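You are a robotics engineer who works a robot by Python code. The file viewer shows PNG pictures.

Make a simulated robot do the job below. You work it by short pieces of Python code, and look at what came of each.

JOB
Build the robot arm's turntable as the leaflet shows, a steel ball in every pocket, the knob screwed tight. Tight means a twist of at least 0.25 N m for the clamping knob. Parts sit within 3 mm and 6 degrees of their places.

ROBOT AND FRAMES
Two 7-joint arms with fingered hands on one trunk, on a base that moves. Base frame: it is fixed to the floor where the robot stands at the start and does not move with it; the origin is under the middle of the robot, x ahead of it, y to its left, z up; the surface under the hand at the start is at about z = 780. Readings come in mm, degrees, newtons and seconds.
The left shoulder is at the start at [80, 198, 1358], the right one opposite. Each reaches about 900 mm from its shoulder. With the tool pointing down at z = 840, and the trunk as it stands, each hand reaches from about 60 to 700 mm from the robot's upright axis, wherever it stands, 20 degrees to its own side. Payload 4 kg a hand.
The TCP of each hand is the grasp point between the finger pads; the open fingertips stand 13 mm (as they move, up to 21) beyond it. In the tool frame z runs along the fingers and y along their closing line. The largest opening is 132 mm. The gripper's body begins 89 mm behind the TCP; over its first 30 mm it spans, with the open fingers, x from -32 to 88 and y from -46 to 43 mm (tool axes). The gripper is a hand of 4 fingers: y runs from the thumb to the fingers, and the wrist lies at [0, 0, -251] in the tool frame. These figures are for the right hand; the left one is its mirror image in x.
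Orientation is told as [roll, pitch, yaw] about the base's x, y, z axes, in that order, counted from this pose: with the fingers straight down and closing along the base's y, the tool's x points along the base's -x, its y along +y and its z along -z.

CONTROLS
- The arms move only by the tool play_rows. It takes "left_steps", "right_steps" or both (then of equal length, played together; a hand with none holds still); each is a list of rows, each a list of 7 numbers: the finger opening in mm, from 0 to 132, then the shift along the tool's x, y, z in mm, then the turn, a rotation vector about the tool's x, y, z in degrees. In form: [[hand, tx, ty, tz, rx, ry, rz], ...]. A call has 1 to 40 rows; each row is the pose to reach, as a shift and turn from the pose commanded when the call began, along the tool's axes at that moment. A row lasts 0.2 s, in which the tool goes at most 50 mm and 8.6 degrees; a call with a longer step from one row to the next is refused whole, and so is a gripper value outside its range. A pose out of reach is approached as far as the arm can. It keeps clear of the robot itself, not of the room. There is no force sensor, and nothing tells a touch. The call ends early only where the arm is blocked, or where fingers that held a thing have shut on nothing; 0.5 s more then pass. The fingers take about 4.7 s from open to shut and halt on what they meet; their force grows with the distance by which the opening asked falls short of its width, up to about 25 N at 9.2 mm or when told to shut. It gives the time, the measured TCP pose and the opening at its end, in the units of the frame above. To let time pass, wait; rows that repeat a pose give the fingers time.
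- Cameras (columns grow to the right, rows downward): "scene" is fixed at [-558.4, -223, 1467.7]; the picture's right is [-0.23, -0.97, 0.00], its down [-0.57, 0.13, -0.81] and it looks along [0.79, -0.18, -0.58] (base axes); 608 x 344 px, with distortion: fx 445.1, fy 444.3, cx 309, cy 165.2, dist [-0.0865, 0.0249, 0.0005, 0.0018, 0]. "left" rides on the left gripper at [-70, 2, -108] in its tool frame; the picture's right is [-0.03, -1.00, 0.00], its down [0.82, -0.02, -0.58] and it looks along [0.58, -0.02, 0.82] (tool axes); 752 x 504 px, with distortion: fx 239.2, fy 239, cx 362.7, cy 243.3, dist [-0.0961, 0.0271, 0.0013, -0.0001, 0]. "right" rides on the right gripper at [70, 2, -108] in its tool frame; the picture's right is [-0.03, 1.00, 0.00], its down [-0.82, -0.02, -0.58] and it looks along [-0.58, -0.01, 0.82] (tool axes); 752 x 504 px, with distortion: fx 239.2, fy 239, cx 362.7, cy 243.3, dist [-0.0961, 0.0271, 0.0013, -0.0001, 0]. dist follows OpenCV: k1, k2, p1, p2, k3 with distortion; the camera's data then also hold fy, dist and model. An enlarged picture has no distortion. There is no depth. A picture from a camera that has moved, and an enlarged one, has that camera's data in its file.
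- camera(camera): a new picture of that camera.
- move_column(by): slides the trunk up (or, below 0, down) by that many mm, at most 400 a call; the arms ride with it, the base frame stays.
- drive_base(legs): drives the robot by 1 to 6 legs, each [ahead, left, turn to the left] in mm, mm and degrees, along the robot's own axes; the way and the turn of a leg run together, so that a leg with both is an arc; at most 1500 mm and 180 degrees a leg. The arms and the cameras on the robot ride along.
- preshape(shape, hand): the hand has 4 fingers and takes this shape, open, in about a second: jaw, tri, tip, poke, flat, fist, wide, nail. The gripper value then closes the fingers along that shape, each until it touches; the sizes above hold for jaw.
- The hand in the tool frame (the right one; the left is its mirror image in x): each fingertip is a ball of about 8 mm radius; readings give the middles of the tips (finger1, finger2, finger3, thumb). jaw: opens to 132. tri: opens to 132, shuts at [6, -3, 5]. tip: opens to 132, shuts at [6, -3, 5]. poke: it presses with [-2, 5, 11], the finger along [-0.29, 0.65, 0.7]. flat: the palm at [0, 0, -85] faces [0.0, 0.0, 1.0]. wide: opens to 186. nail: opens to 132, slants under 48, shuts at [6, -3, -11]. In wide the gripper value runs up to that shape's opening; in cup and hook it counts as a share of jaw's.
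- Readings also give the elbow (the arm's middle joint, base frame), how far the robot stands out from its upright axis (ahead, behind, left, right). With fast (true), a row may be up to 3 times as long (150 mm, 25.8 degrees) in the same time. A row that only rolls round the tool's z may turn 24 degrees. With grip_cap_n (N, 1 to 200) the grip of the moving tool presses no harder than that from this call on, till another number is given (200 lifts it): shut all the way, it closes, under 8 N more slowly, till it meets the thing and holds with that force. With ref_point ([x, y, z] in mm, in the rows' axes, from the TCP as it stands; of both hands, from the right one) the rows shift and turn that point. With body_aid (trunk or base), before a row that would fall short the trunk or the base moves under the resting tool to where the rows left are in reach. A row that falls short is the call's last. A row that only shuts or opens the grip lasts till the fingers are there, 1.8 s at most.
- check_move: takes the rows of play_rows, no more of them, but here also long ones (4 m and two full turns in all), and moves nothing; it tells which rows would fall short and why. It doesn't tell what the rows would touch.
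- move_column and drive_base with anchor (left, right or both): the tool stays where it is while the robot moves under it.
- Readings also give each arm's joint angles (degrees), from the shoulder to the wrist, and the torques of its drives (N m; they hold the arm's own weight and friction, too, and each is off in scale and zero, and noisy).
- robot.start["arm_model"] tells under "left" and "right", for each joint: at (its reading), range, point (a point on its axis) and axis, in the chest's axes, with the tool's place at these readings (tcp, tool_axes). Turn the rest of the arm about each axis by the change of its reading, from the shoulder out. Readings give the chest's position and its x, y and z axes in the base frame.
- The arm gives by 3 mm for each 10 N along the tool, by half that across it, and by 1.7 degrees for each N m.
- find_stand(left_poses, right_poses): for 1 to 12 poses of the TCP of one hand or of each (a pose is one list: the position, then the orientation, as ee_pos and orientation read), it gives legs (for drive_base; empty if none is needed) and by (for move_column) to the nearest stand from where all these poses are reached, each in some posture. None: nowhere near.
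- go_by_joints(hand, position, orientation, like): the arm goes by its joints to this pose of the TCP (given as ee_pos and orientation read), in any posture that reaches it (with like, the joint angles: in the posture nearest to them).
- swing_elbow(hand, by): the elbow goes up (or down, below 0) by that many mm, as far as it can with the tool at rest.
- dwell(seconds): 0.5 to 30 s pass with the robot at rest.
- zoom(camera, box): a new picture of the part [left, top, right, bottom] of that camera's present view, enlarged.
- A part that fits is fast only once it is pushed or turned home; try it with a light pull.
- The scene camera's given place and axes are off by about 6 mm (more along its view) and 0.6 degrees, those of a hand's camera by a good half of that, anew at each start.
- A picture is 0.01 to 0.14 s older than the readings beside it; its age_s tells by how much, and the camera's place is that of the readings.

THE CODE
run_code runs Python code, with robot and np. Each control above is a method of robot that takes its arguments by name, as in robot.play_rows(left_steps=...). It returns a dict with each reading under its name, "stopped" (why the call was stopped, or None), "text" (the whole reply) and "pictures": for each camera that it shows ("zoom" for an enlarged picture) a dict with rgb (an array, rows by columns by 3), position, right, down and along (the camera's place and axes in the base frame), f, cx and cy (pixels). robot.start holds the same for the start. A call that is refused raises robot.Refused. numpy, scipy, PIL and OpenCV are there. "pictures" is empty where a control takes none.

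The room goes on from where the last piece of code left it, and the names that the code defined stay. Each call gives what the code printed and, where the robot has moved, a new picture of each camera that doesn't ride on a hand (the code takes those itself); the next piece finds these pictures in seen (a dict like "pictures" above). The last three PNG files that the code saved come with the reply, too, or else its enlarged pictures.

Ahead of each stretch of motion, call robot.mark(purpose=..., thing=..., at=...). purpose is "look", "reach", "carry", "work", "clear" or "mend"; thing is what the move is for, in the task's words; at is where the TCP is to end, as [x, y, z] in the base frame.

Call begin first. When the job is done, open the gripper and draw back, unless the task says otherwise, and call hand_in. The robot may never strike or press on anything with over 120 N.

Request:
begin()

```text
The code runs in /workdir/runs/start0.
clock: 0.0
left_ee_pos: [527.2, -61.2, 1015.5]
left_orientation: [0.1, 0.0, 0.0]
left_grip_width: 132.0
left_shape: jaw
left_fingertips: [[-18.5, 74.1, 5.0], [18.3, 73.7, 5.4], [18.9, -73.9, 4.9], [-18.1, -74.3, 4.7]]
left_joint angles: [-30.0, 21.4, 41.1, 55.5, 106.4, 163.2, -133.5]
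left_joint torques: [-1.77, 21.42, 16.86, 6.38, -0.19, 0.05, 0.19]
left_elbow: [278.0, 84.9, 1153.6]
right_ee_pos: [347.9, -400.1, 1015.7]
right_orientation: [-0.1, 0.0, 0.1]
right_grip_width: 131.6
right_shape: jaw
right_fingertips: [[18.1, 74.2, 5.6], [-17.6, 73.8, 5.4], [-17.5, -74.3, 5.2], [18.2, -74.1, 5.0]]
right_joint angles: [37.2, -39.9, 92.3, 65.8, 105.8, 163.9, -21.3]
right_joint torques: [-0.34, 6.28, 10.79, 5.54, -0.28, -0.15, -0.04]
right_elbow: [118.1, -224.2, 1156.6]
trunk travel left (down, up): [-768.0, 72.0]
robot x, y, heading: [-1.4, 3.8, 0.2]
stands out: [621.0, 275.0, 289.0, 483.0]
chest position: [3.5, -0.5, 1358.6]
chest axes: [[1.0, 0.0, -0.0019], [0.0, 1.0, 0.0012], [0.0019, -0.0012, 1.0]]
at 0 s; pictures: scene
```

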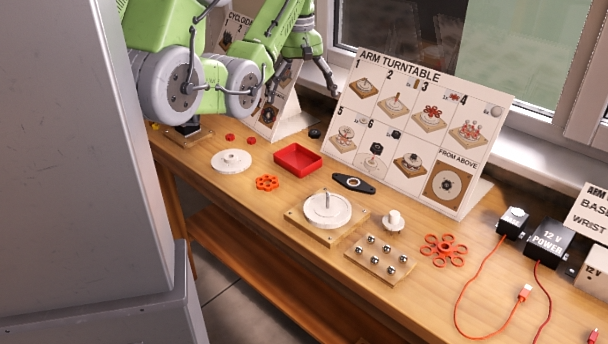

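```python
from PIL import Image
import cv2
print(robot.start.keys())
def save(p,name,scale=1):
    im=Image.fromarray(p['rgb'])
    if scale!=1: im=im.resize((int(im.width*scale),int(im.height*scale)),Image.LANCZOS)
    im.save(name)
z=robot.zoom(camera='scene',box=[315,40,520,225]);p=z['pictures']['zoom'];print(p['rgb'].shape,{k:v for k,v in p.items() if k!='rgb'})
save(p,'a.png')
z=robot.zoom(camera='scene',box=[270,160,480,300]);save(z['pictures']['zoom'],'b.png')
z=robot.zoom(camera='scene',box=[140,90,350,220]);save(z['pictures']['zoom'],'c.png')
```

```text
dict_keys(['stopped', 'text', 'clock', 'left_ee_pos', 'left_orientation', 'left_grip_width', 'left_shape', 'left_fingertips', 'left_joint angles', 'left_joint torques', 'left_elbow', 'right_ee_pos', 'right_orientation', 'right_grip_width', 'right_shape', 'right_fingertips', 'right_joint angles', 'right_joint torques', 'right_elbow', 'trunk travel left (down, up)', 'robot x, y, heading', 'stands out', 'chest position', 'chest axes', 'pictures', 'arm_model'])
(346, 608, 3) {'position': array([-558.4, -223. , 1467.7]), 'right': array([-0.2261, -0.9741,  0.    ]), 'down': array([-0.5665,  0.1315, -0.8135]), 'along': array([ 0.7924, -0.184 , -0.5816]), 'f': 811.8, 'cx': 101.6, 'cy': 234.3, 'age_s': 0.089}
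at 0 s; pictures: a.png, b.png, c.png
```

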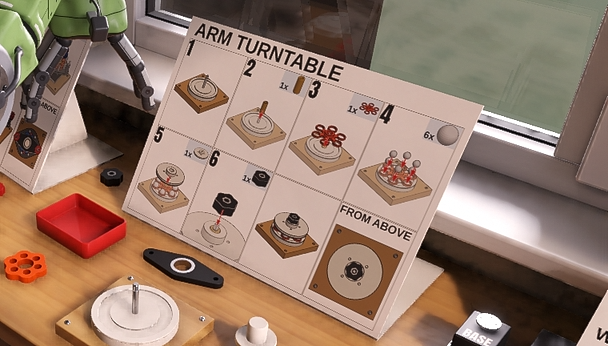

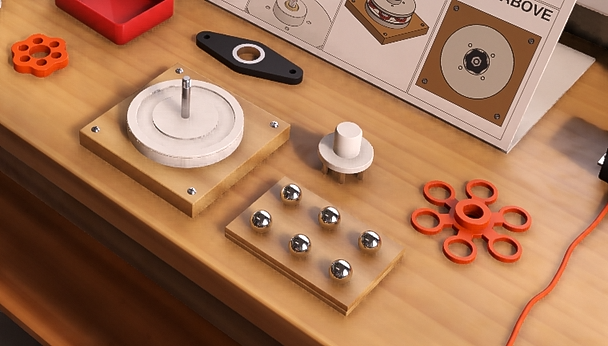

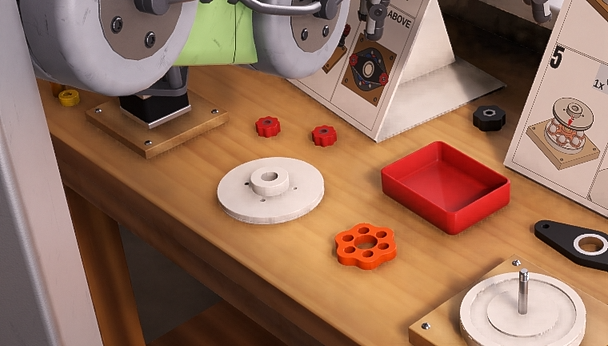

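```python
def zm(box,name,cam='scene',s=2):
    z=robot.zoom(camera=cam,box=box);p=z['pictures']['zoom'];save(p,name,s);return p
zm([340,55,440,125],'a.png')
zm([405,75,505,150],'b.png')
zm([320,105,420,180],'c.png')
```

```text
at 0 s; pictures: a.png, b.png, c.png
```

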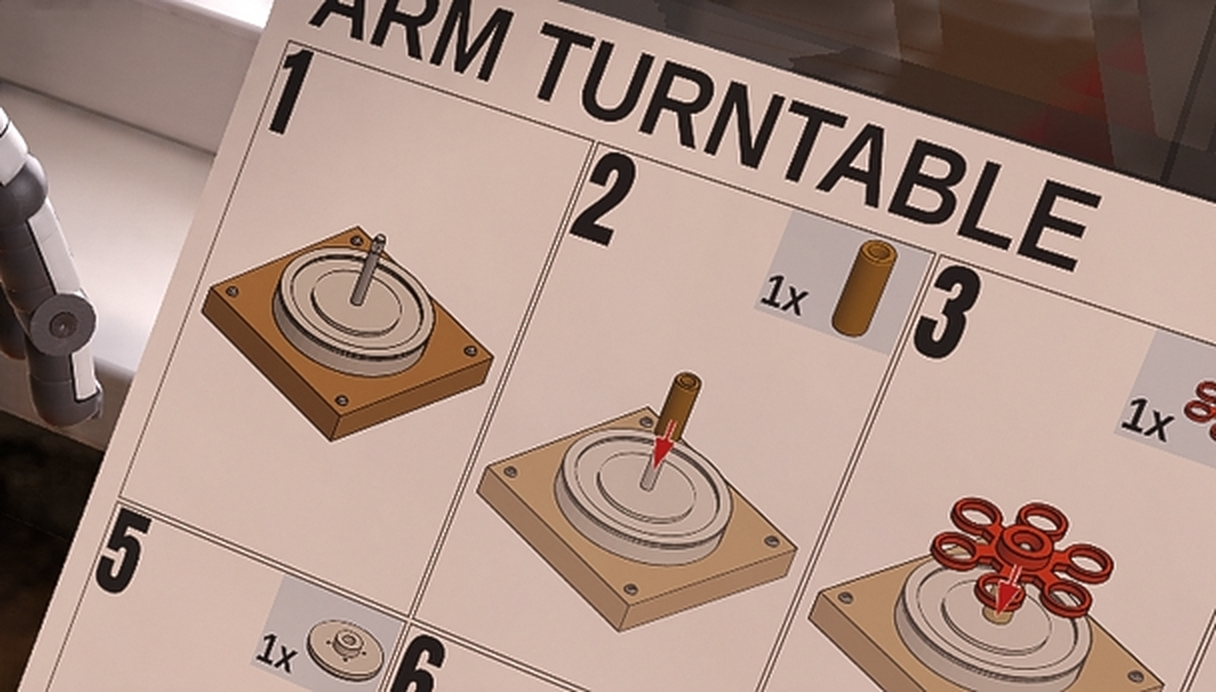

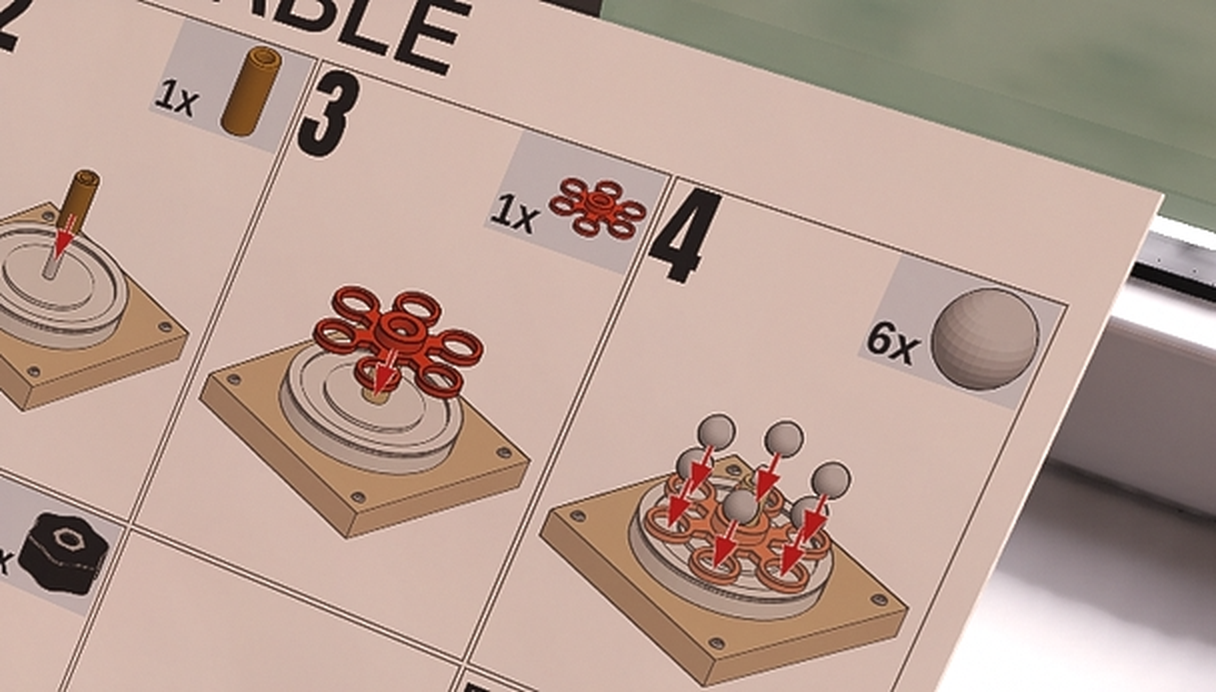

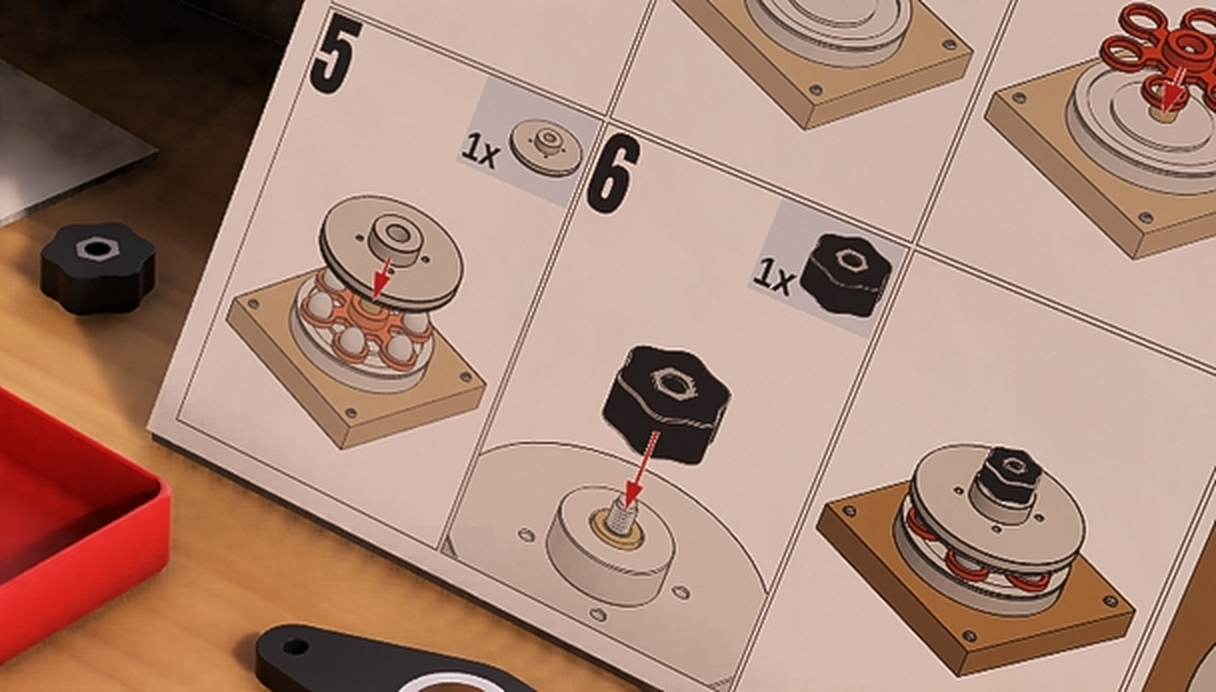

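```python
for c in ['left','right']:
    p=robot.camera(camera=c)['pictures'][c];save(p,c+'.png',2);print({k:v for k,v in p.items() if k!='rgb'})
save(robot.start['pictures']['scene'],'s.png',2.5)
print(robot.start['arm_model'])
```

```text
{'position': array([ 595.5,  -59.7, 1121.7]), 'right': array([ 2.560e-02, -9.997e-01, -9.000e-04]), 'down': array([-0.8152, -0.0213,  0.5788]), 'along': array([-0.5787, -0.014 , -0.8155]), 'f': 239.2, 'cx': 362.7, 'cy': 243.3, 'fy': 239.0, 'dist': array([-0.0961,  0.0271,  0.0013, -0.0001,  0.    ]), 'model': 'radial', 'age_s': 0.039}
{'position': array([ 278.5, -400. , 1123.8]), 'right': array([2.470e-02, 9.997e-01, 7.000e-04]), 'down': array([ 0.816 , -0.0205,  0.5776]), 'along': array([ 0.5775, -0.0137, -0.8163]), 'f': 239.2, 'cx': 362.7, 'cy': 243.3, 'fy': 239.0, 'dist': array([-0.0961,  0.0271,  0.0013, -0.0001,  0.    ]), 'model': 'radial', 'age_s': 0.038}
{'left': {'at': [-30.05, 21.35, 41.14, 55.46, 106.39, 163.24, -133.55], 'range': [[-107.0, 107.0], [-66.0, 124.0], [-26.0, 95.0], [2.0, 147.0], [-164.0, 164.0], [-164.0, 164.0], [-172.0, 172.0]], 'point': [[77.2, 199.2, 100.1], [77.4, 199.1, 0.1], [130.6, 168.3, -156.2], [274.0, 85.3, -201.4], [363.3, 33.7, -187.3], [521.7, -58.0, -89.6], [522.0, -58.1, -159.6]], 'axis': [[-0.0019, 0.0012, 1.0], [-0.5007, -0.8656, 0.0], [-0.5007, -0.8656, 0.0], [-0.5007, -0.8656, 0.0], [-0.7637, 0.4418, -0.4707], [-0.5981, 0.6283, 0.4975], [-0.003, 0.0014, 1.0]], 'slides': [False, False, False, False, False, False, False], 'tcp': [522.5, -58.3, -340.9], 'tool_axes': [[-1.0, 0.0, -0.003], [0.0, 1.0, -0.0014], [0.003, -0.0014, -1.0]]}, 'right': {'at': [37.18, -39.93, 92.26, 65.78, 105.85, 163.87, -21.34], 'range': [[-107.0, 107.0], [-66.0, 124.0], [-26.0, 95.0], [2.0, 147.0], [-164.0, 164.0], [-164.0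, 164.0], [-172.0, 172.0]], 'point': [[77.2, -195.8, 100.6], [77.4, -196.0, 0.5], [-8.3, -131.0, -128.5], [115.4, -224.7, -202.3], [197.5, -287.0, -187.8], [343.1, -397.4, -89.6], [343.3, -397.5, -159.6]], 'axis': [[0.0019, -0.0012, -1.0], [-0.6043, -0.7968, -0.0002], [-0.6043, -0.7968, -0.0002], [-0.6043, -0.7968, -0.0002], [0.7019, -0.5324, 0.4732], [0.8081, -0.3159, -0.4971], [0.0032, -0.0015, -1.0]], 'slides': [False, False, False, False, False, False, False], 'tcp': [343.9, -397.8, -341.0], 'tool_axes': [[-1.0, 0.0001, -0.0032], [0.0001, 1.0, -0.0015], [0.0032, -0.0015, -1.0]]}}
at 0 s; pictures: left.png, right.png, s.png
```

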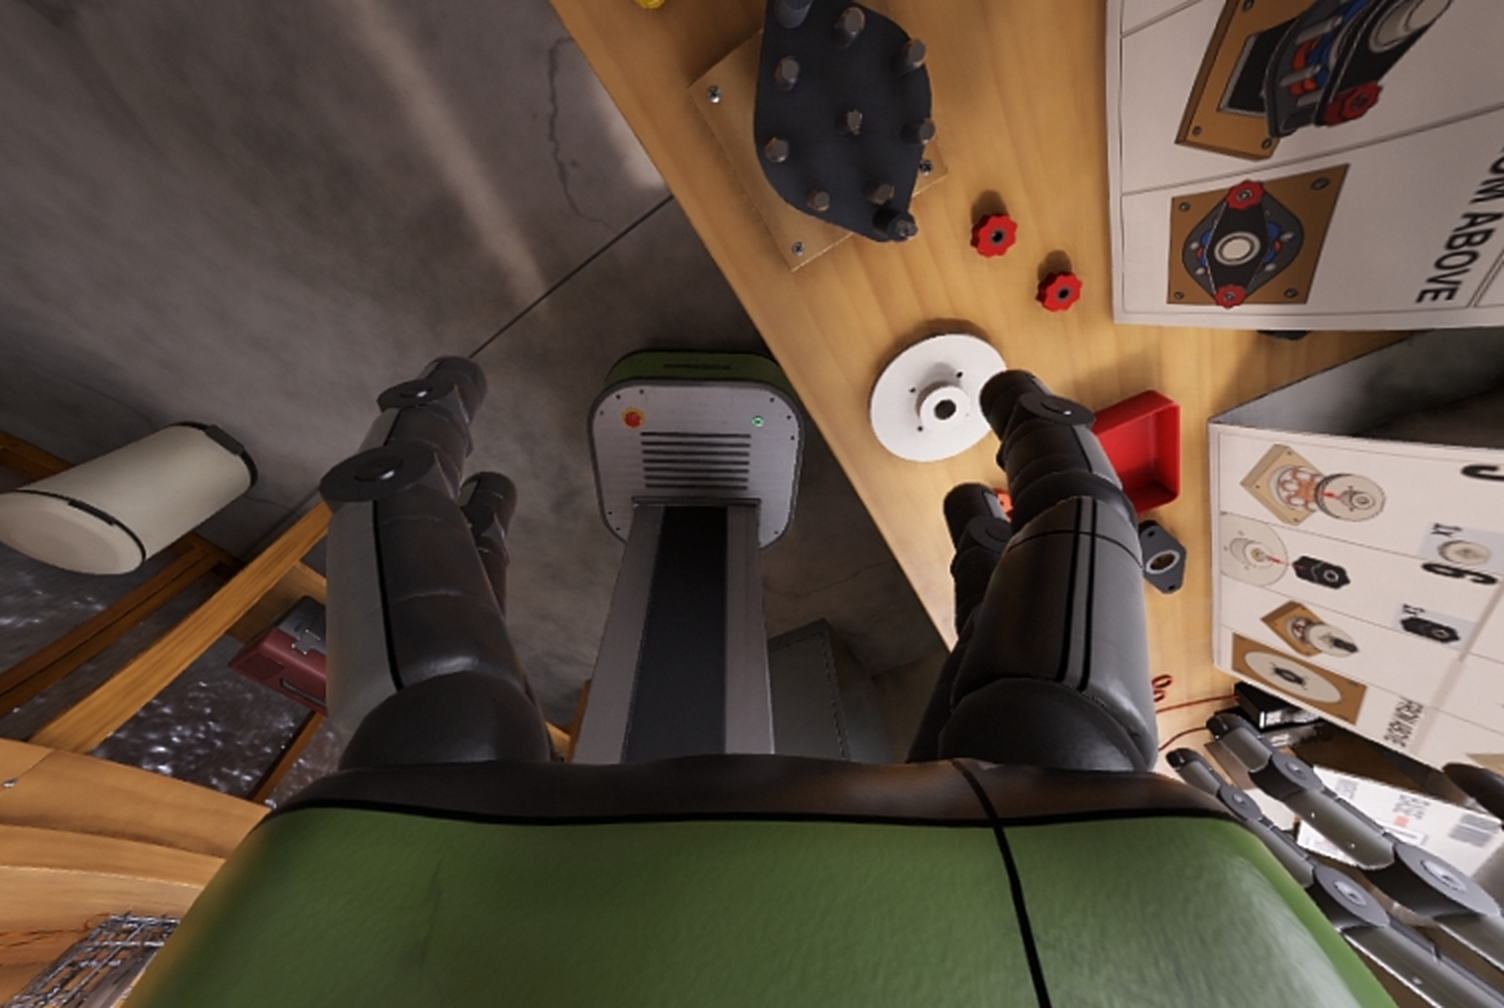

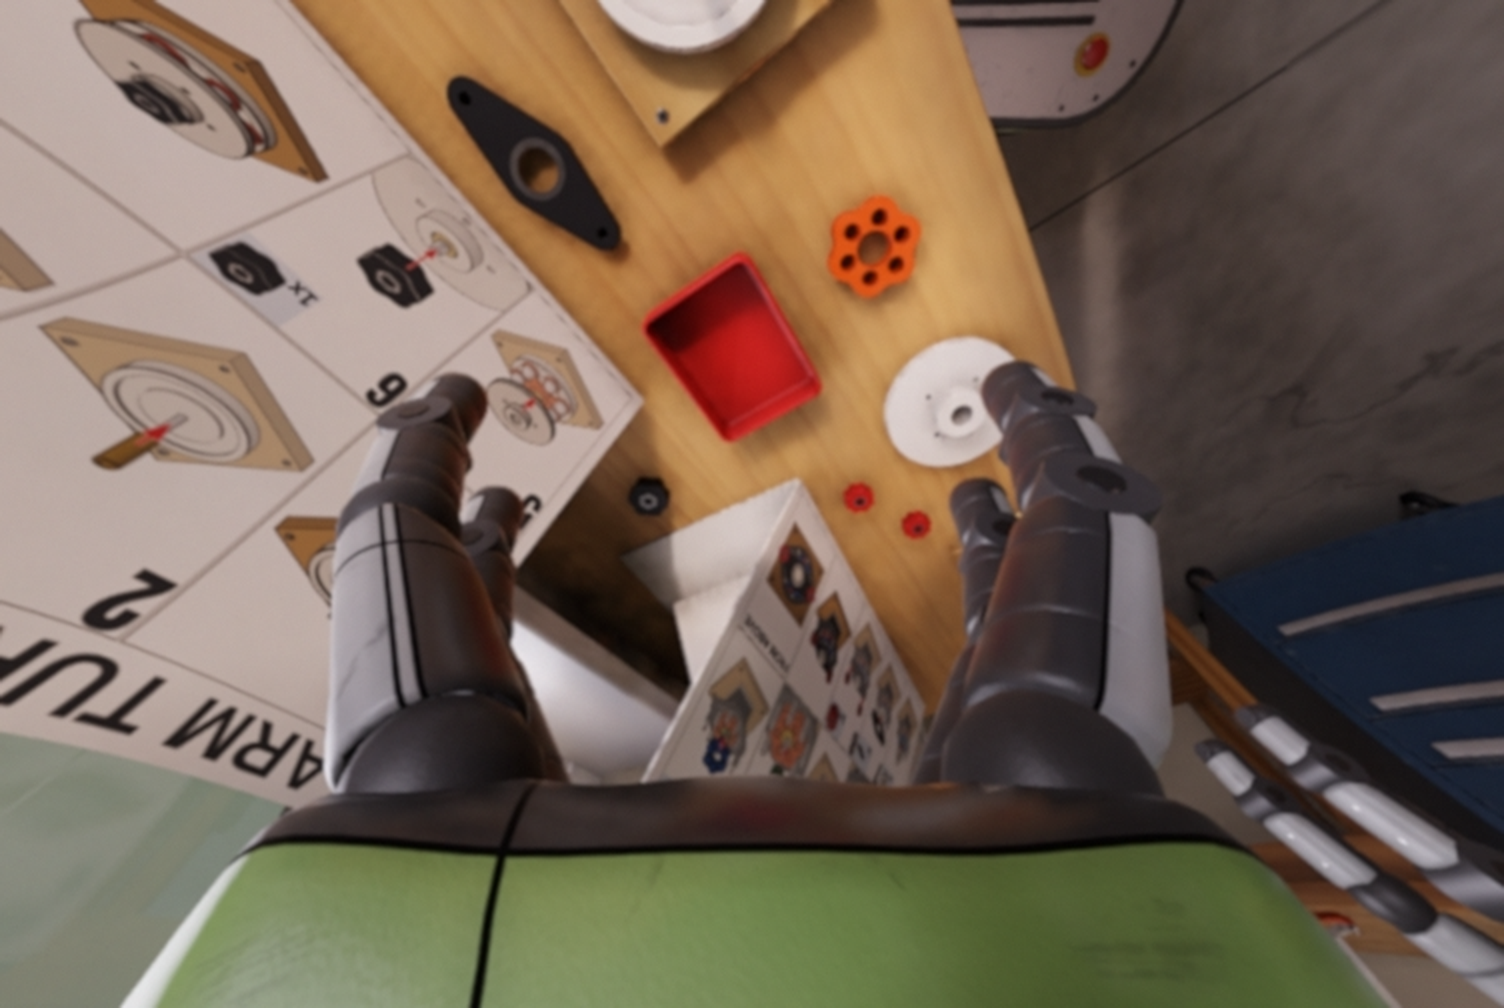

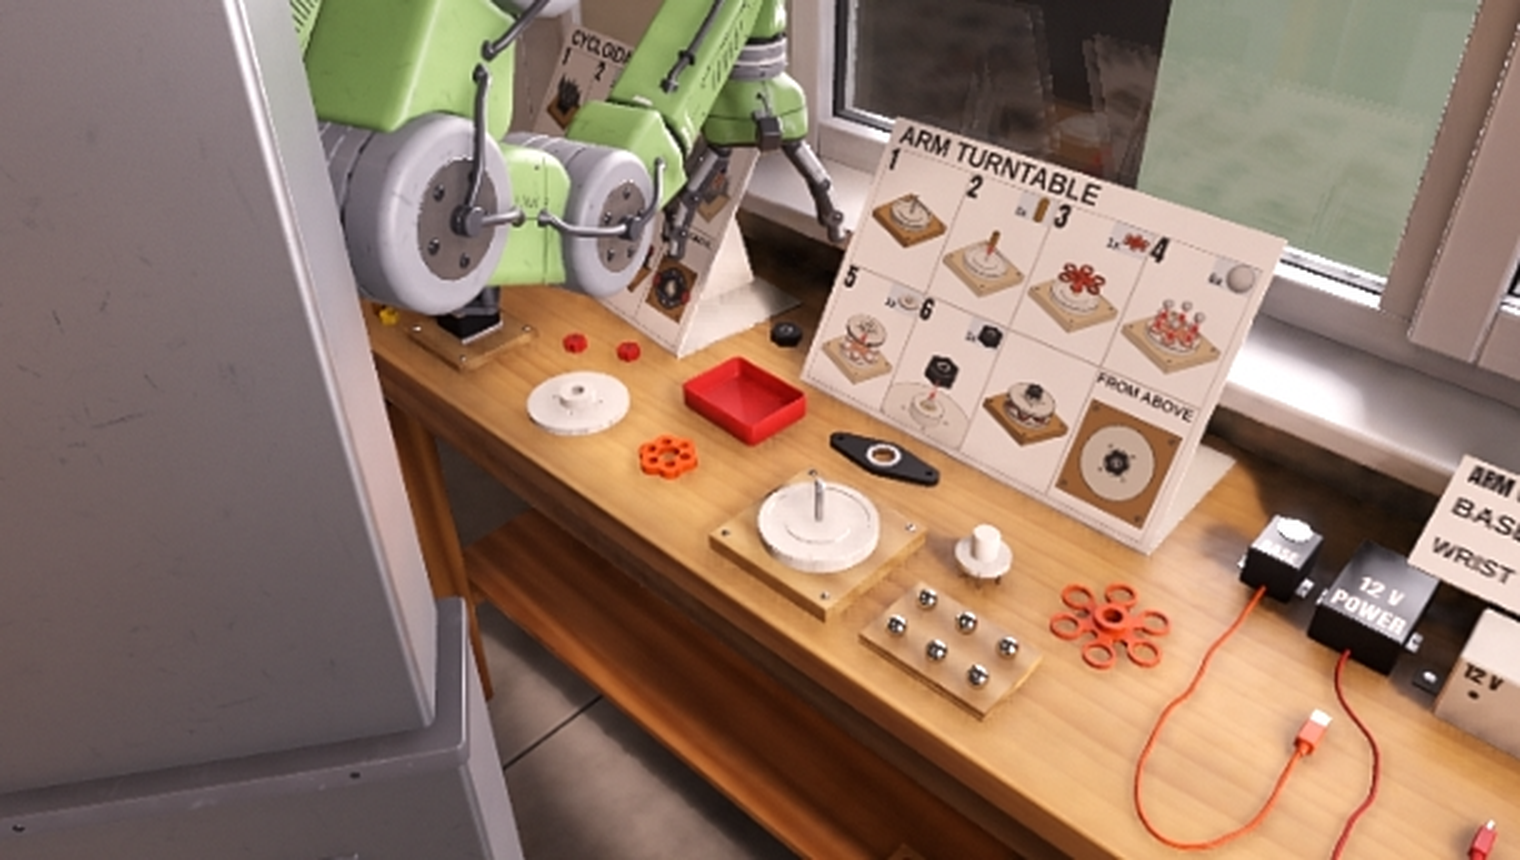

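```python
zm([135,95,235,160],'a.png')
zm([230,0,500,200],'b.png','left')
zm([280,60,560,300],'c.png','right')
```

```text
at 0 s; pictures: a.png, b.png, c.png
```

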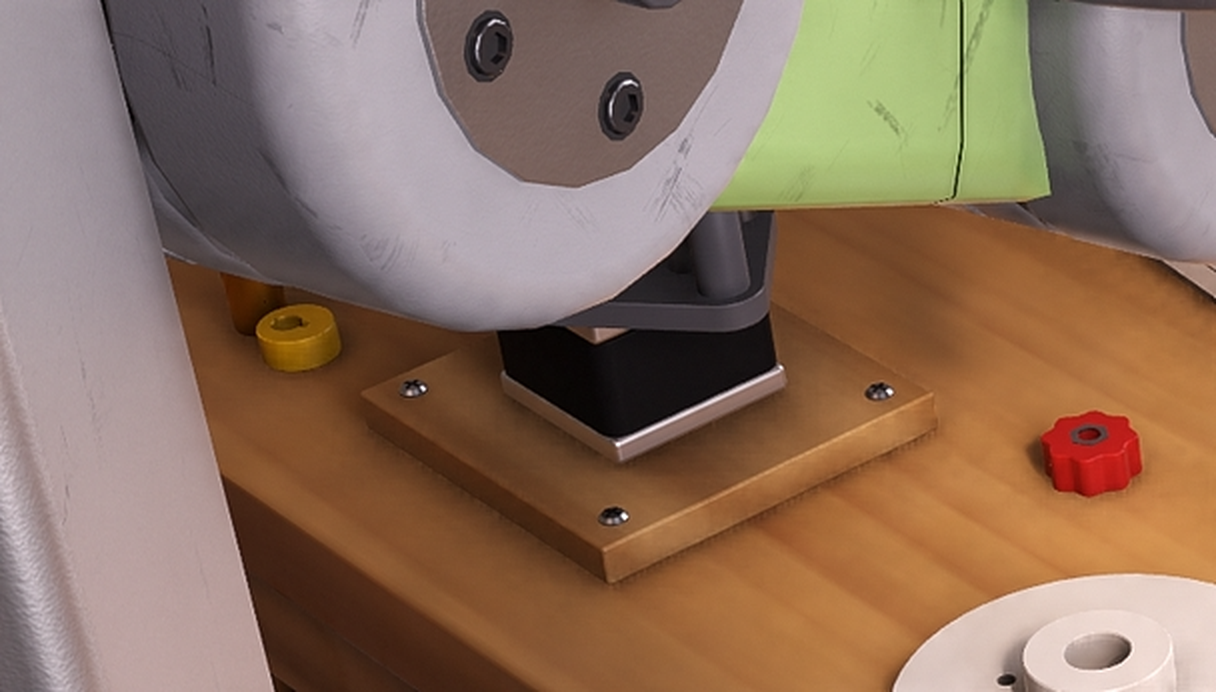

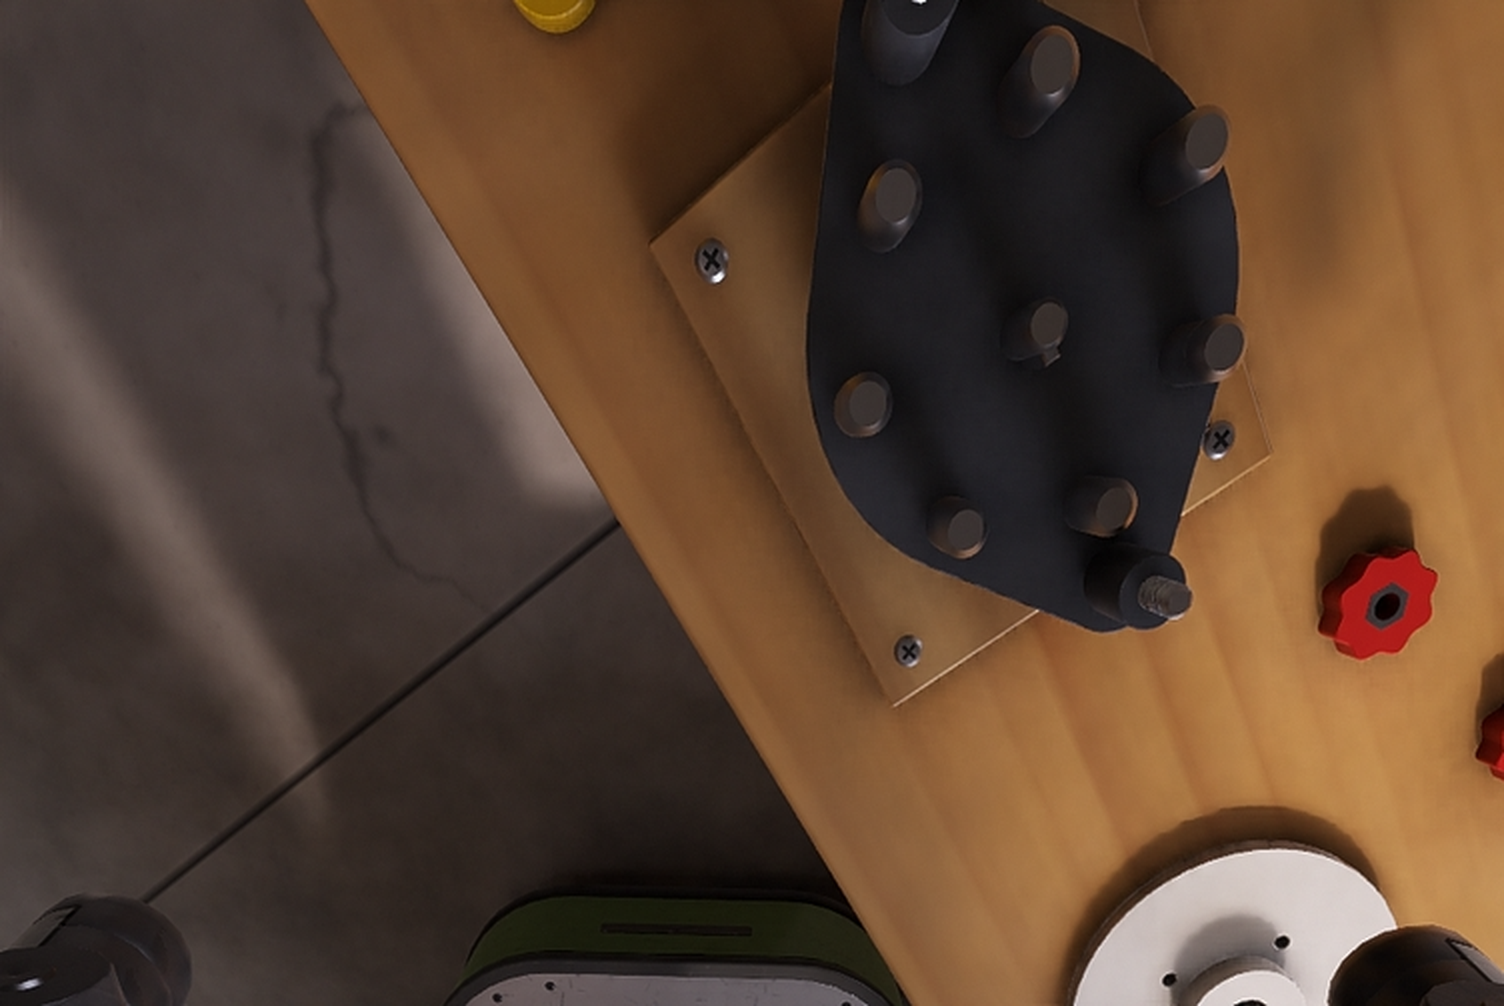

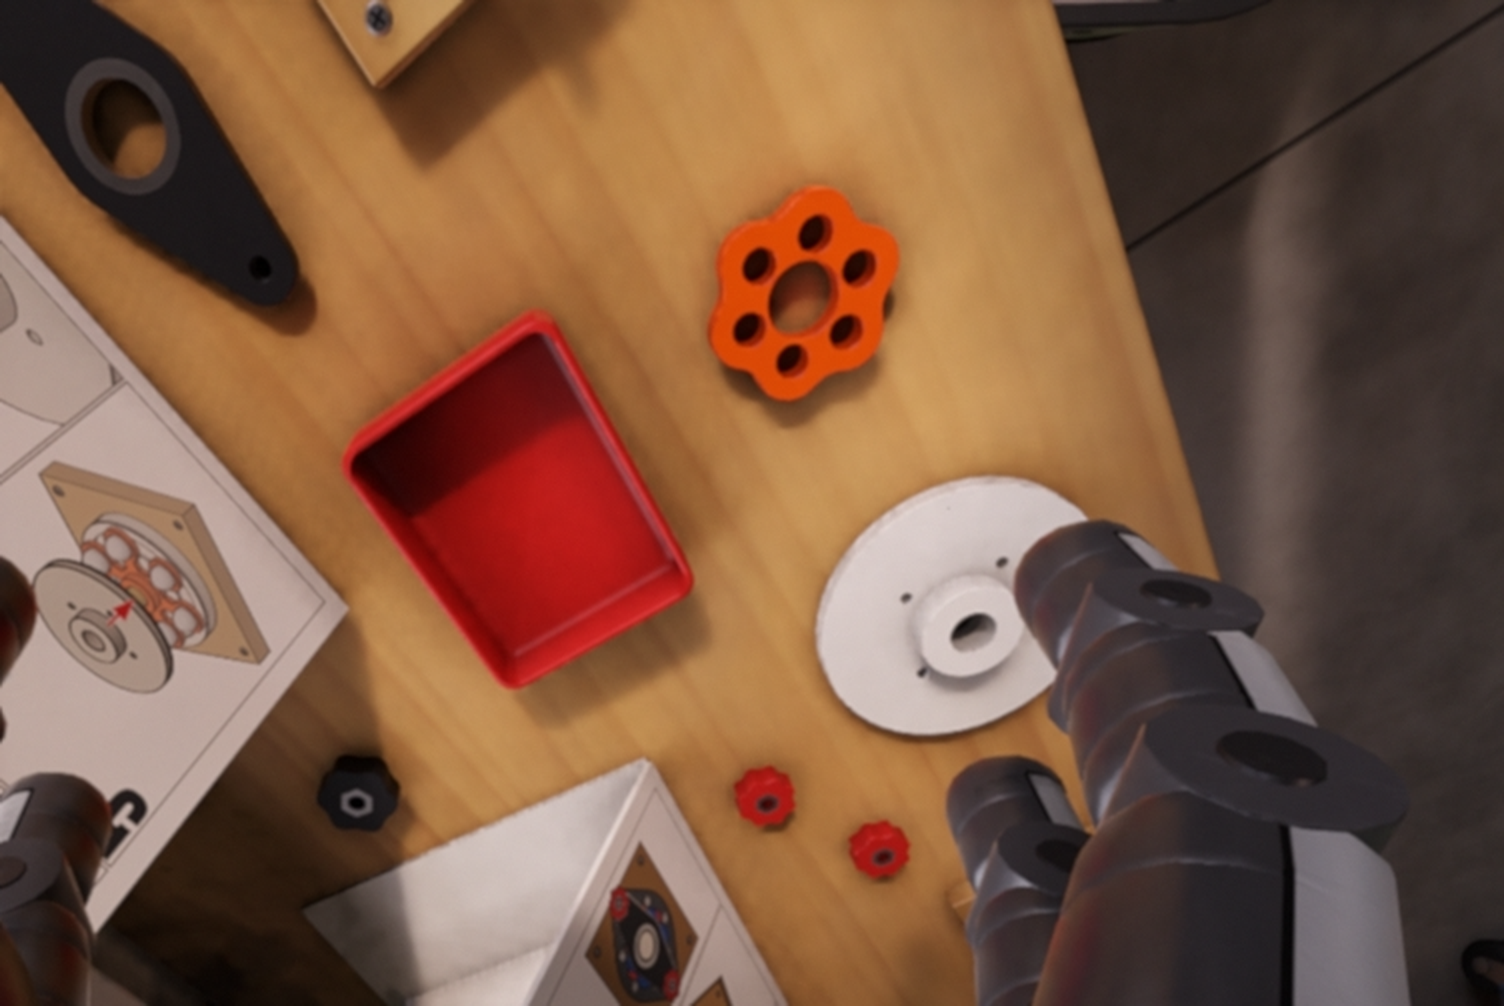

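```python
from scipy.spatial.transform import Rotation as Rot
np.set_printoptions(precision=2,suppress=True,linewidth=150)
def ray(p,u,v):
    f=p['f'];fy=p.get('fy',f)
    if p.get('dist') is not None:
        K=np.array([[f,0,p['cx']],[0,fy,p['cy']],[0,0,1.]])
        x,y=cv2.undistortPointsIter(np.array([[[u,v]]],float),K,np.array(p['dist'],float),None,None,(cv2.TERM_CRITERIA_COUNT|cv2.TERM_CRITERIA_EPS,100,1e-9))[0,0]
    else: x=(u-p['cx'])/f;y=(v-p['cy'])/fy
    d=np.array(p['along'])+x*np.array(p['right'])+y*np.array(p['down'])
    return np.array(p['position'],float),d/np.linalg.norm(d)
def onz(p,u,v,z,s=1):
    if s!=1: u=(u+.5)/s-.5;v=(v+.5)/s-.5
    o,d=ray(p,u,v);return o+d*(z-o[2])/d[2]
def proj(p,P):
    P=np.atleast_2d(P)-np.array(p['position'])
    c=np.stack([P@p['right'],P@p['down'],P@p['along']],1)
    f=p['f'];fy=p.get('fy',f)
    x=c[:,0]/c[:,2];y=c[:,1]/c[:,2]
    if p.get('dist') is not None:
        k1,k2,p1,p2,k3=p['dist'];r2=x*x+y*y;g=1+k1*r2+k2*r2*r2+k3*r2**3
        x,y=x*g+2*p1*x*y+p2*(r2+2*x*x),y*g+p1*(r2+2*y*y)+2*p2*x*y
    return np.stack([x*f+p['cx'],y*fy+p['cy']],1)
def tri(rays):
    A=np.zeros((3,3));b=np.zeros(3)
    for o,d in rays:
        M=np.eye(3)-np.outer(d,d);A+=M;b+=M@o
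    X=np.linalg.solve(A,b)
    return X,[np.linalg.norm(np.cross(X-o,d)) for o,d in rays]
S=robot.start['pictures']['scene']
for n,(u,v,z) in dict(base=(818,520,810),cage=(1110,625,785),b1=(926,598,800),b2=(897,624,800),b3=(966,621,800),b4=(936,650,800),b5=(1007,646,800),b6=(977,676,800),plate=(578,402,788),knob=(786,330,795),yellow=(388,315,785),sleeve=(373,310,780),lfL=(803,380,780),lfR=(1148,553,780),lf2R=(680,357,780),edge1=(385,375,780),edge2=(1115,858,780),tray=(745,400,790),white=(985,560,795)).items():
    print(n,onz(S,u,v,z,2.5))
zm([135,108,175,134],'a.png')
pb=zm([275,175,375,250],'b.png')
pc=zm([385,150,490,225],'c.png')
```

```text
base [ 168.73 -433.03  810.  ]
cage [  10.36 -645.12  785.  ]
b1 [  62.77 -498.84  800.  ]
b2 [  39.89 -465.78  800.  ]
b3 [  29.99 -522.04  800.  ]
b4 [   5.59 -487.23  800.  ]
b5 [  -3.66 -544.21  800.  ]
b6 [ -27.53 -509.2   800.  ]
plate [ 436.01 -239.43  788.  ]
knob [ 518.16 -488.18  795.  ]
yellow [680.87 -27.15 785.  ]
sleeve [707.21  -6.47 780.  ]
lfL [ 433.94 -487.32  780.  ]
lfR [  88.49 -723.68  780.  ]
lf2R [ 511.84 -361.8   780.  ]
edge1 [551.62 -29.55 780.  ]
edge2 [-188.96 -550.56  780.  ]
tray [ 396.33 -413.78  790.  ]
white [  99.93 -567.21  795.  ]
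at 0 s; pictures: a.png, b.png, c.png
```

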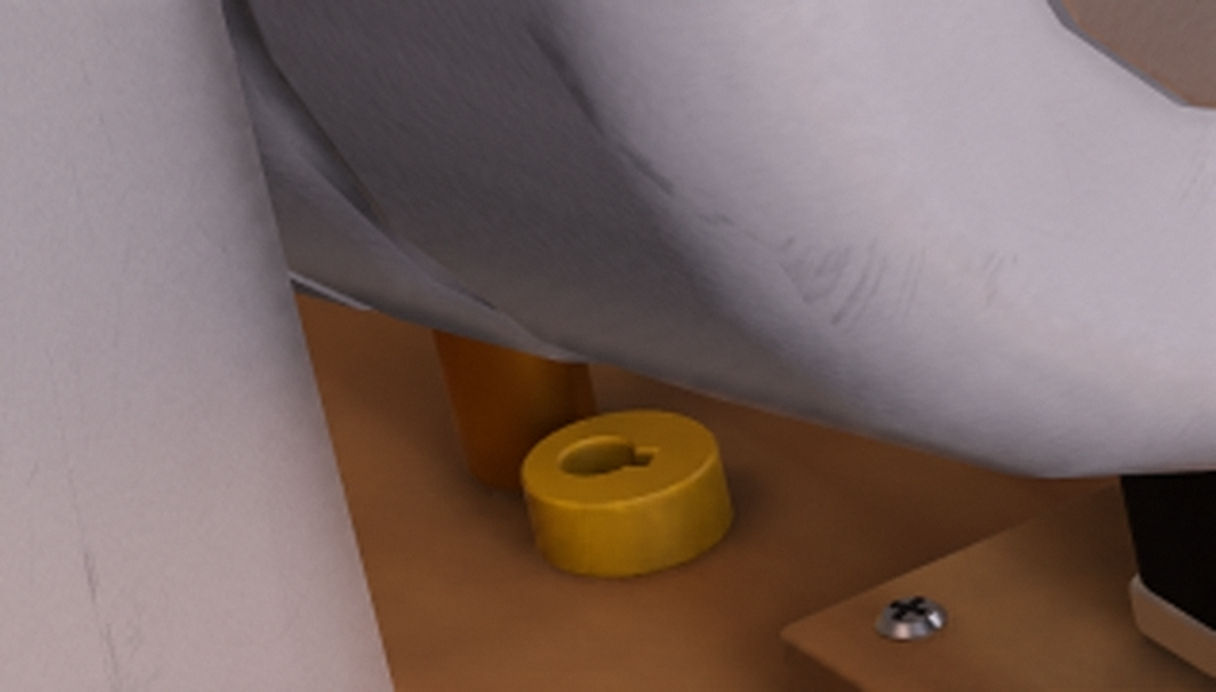

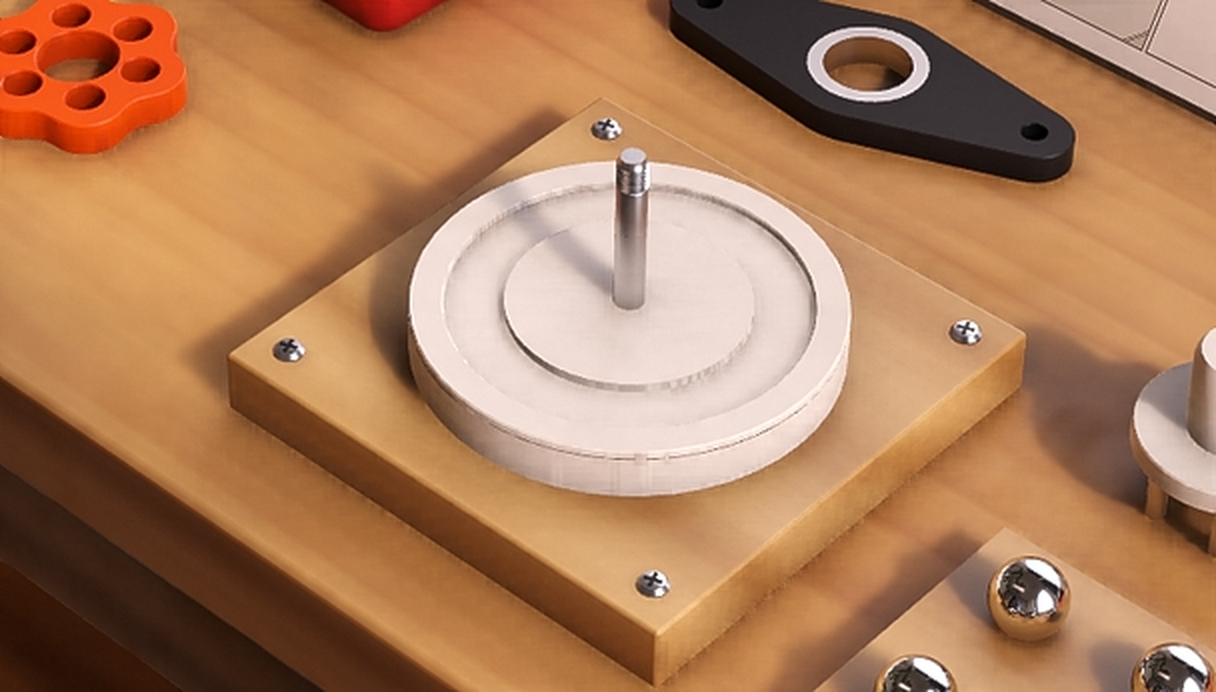

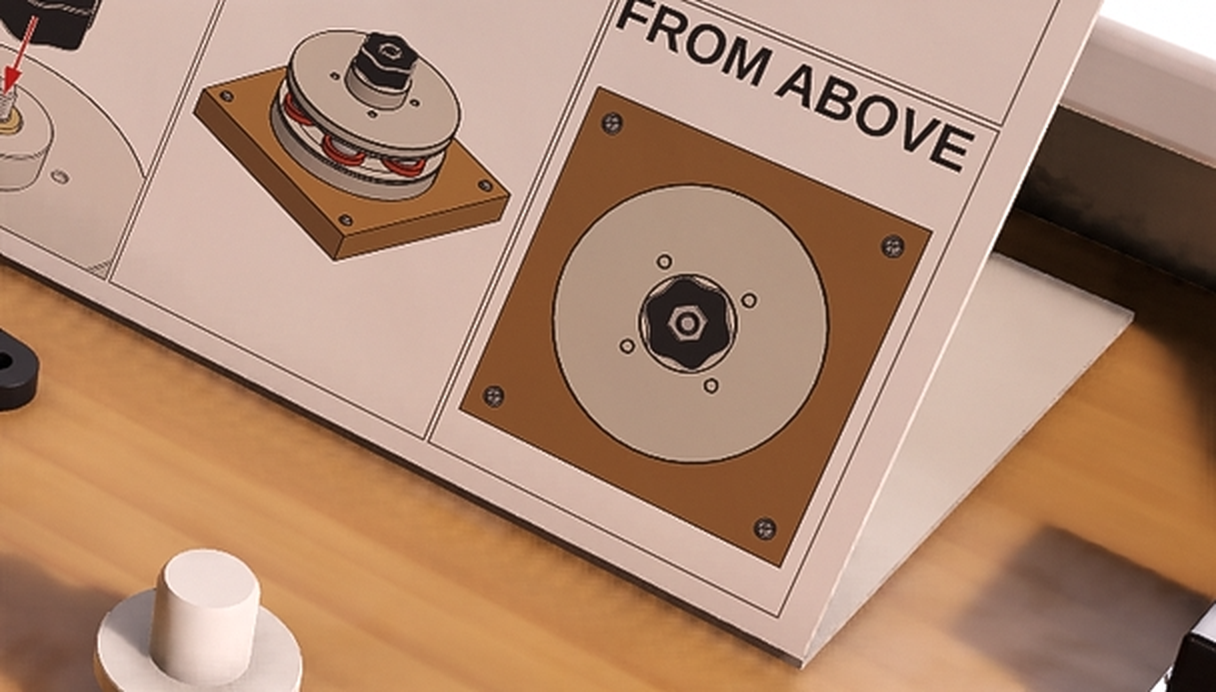

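```python
L0=robot.camera(camera='left')['pictures']['left'];R0=robot.camera(camera='right')['pictures']['right']
U=np.array([0.818,0.575,0]);U/=np.linalg.norm(U);W=np.array([U[1],-U[0],0])
def uw(P): return np.array([P@U,P@W,P[2]])
print('bin',onz(L0,245,470,0,2),'cart',onz(R0,1195,575,0,2),onz(R0,1410,500,0,2),'grey box',onz(L0,872,675,0,2),onz(L0,945,650,0,2))
def rs(p,u,v,s): return ray(p,(u+.5)/s-.5,(v+.5)/s-.5)
X,e=tri([rs(L0,633,419,2),rs(R0,1093,52,2)]);print('estop',X,e)
for uv in [(785,392),(800,420),(760,380),(700,377),(600,395),(590,430),(795,500),(770,545),(600,510)]:
    P=onz(L0,*uv,X[2]-10,2);print(uv,P,uw(P))
for n,a in dict(lfL=[rs(S,803,380,2.5),rs(R0,643,399,2),rs(L0,1210,421,2)],lf2R=[rs(S,680,357,2.5),rs(R0,797,480,2),rs(L0,1114,323,2)],
   knob=[rs(S,786,328,2.5),rs(R0,648,500,2)],plate=[rs(S,578,389,2.5),rs(R0,962,414,2),rs(L0,944,409,2)],
   red1=[rs(S,629,347,2.5),rs(R0,859,500,2),rs(L0,1063,292,2)],red2=[rs(S,575,339,2.5),rs(R0,917,528,2),rs(L0,997,235,2)],
   screw=[rs(S,813,473,2.5),rs(R0,662,116,2)]).items():
    X,e=tri(a);print(n,X,uw(X),np.round(e,1))
poses=[[707,-6,815,0,0,0],[169,-433,850,0,0,-55],[10,-645,790,0,0,-55],[-27,-509,800,0,0,-55],[436,-239,795,0,0,-55],[518,-488,790,0,0,-55]]
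print(robot.find_stand(right_poses=poses)['text'])
print(robot.find_stand(right_poses=poses[1:])['text'])
zm([240,0,380,120],'a.png')
zm([130,140,330,340],'b.png')
```

```text
bin [-172.43 1378.01    0.  ] cart [1502.93 1268.62    0.  ] [1172.65 1750.69    0.  ] grey box [-1131.53  -703.46     0.  ] [-964.23 -961.97    0.  ]
estop [147.17 118.65 265.8 ] [np.float64(3.963361198764364), np.float64(3.9633611987645105)]
(785, 392) [ 212.2  -184.23  255.8 ] [ 67.66 272.75 255.8 ]
(800, 420) [ 151.88 -220.43  255.8 ] [ -2.51 267.68 255.8 ]
(760, 380) [ 235.74 -133.73  255.8 ] [115.95 244.97 255.8 ]
(700, 377) [238.84 -18.32 255.8 ] [184.86 152.34 255.8 ]
(600, 395) [197.43 179.19 255.8 ] [264.57 -33.06 255.8 ]
(590, 430) [118.44 209.54 255.8 ] [ 217.4  -103.32  255.8 ]
(795, 500) [ -50.7  -232.09  255.8 ] [-174.94  160.72  255.8 ]
(770, 545) [-188.95 -186.23  255.8 ] [-261.68   43.7   255.8 ]
(600, 510) [-91.5  215.02 255.8 ] [  48.8  -228.53  255.8 ]
lfL [ 434.21 -477.91  780.11] [ 80.4  640.68 780.11] [9.2 9.3 0.2]
lf2R [ 510.73 -351.71  782.24] [215.57 581.44 782.24] [9.9 8.  3. ]
knob [ 520.65 -480.51  796.59] [149.62 692.52 796.59] [8.1 8.1]
plate [ 442.01 -231.6   801.46] [228.42 443.66 801.46] [9.6 6.9 4.4]
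red1 [ 530.15 -296.79  790.67] [263.05 547.68 790.67] [9.3 7.1 3.3]
red2 [ 562.66 -237.91  791.27] [323.5  518.2  791.27] [9.1 6.6 3.7]
screw [ 252.24 -442.71  796.06] [-48.23 507.24 796.06] [7.7 7.7]
legs: None
by: None
legs: [[75.0, 0.0, 0.0], [0.0, 0.0, -15.0]]
by: -100.0
at 0 s; pictures: scene, a.png, b.png
```

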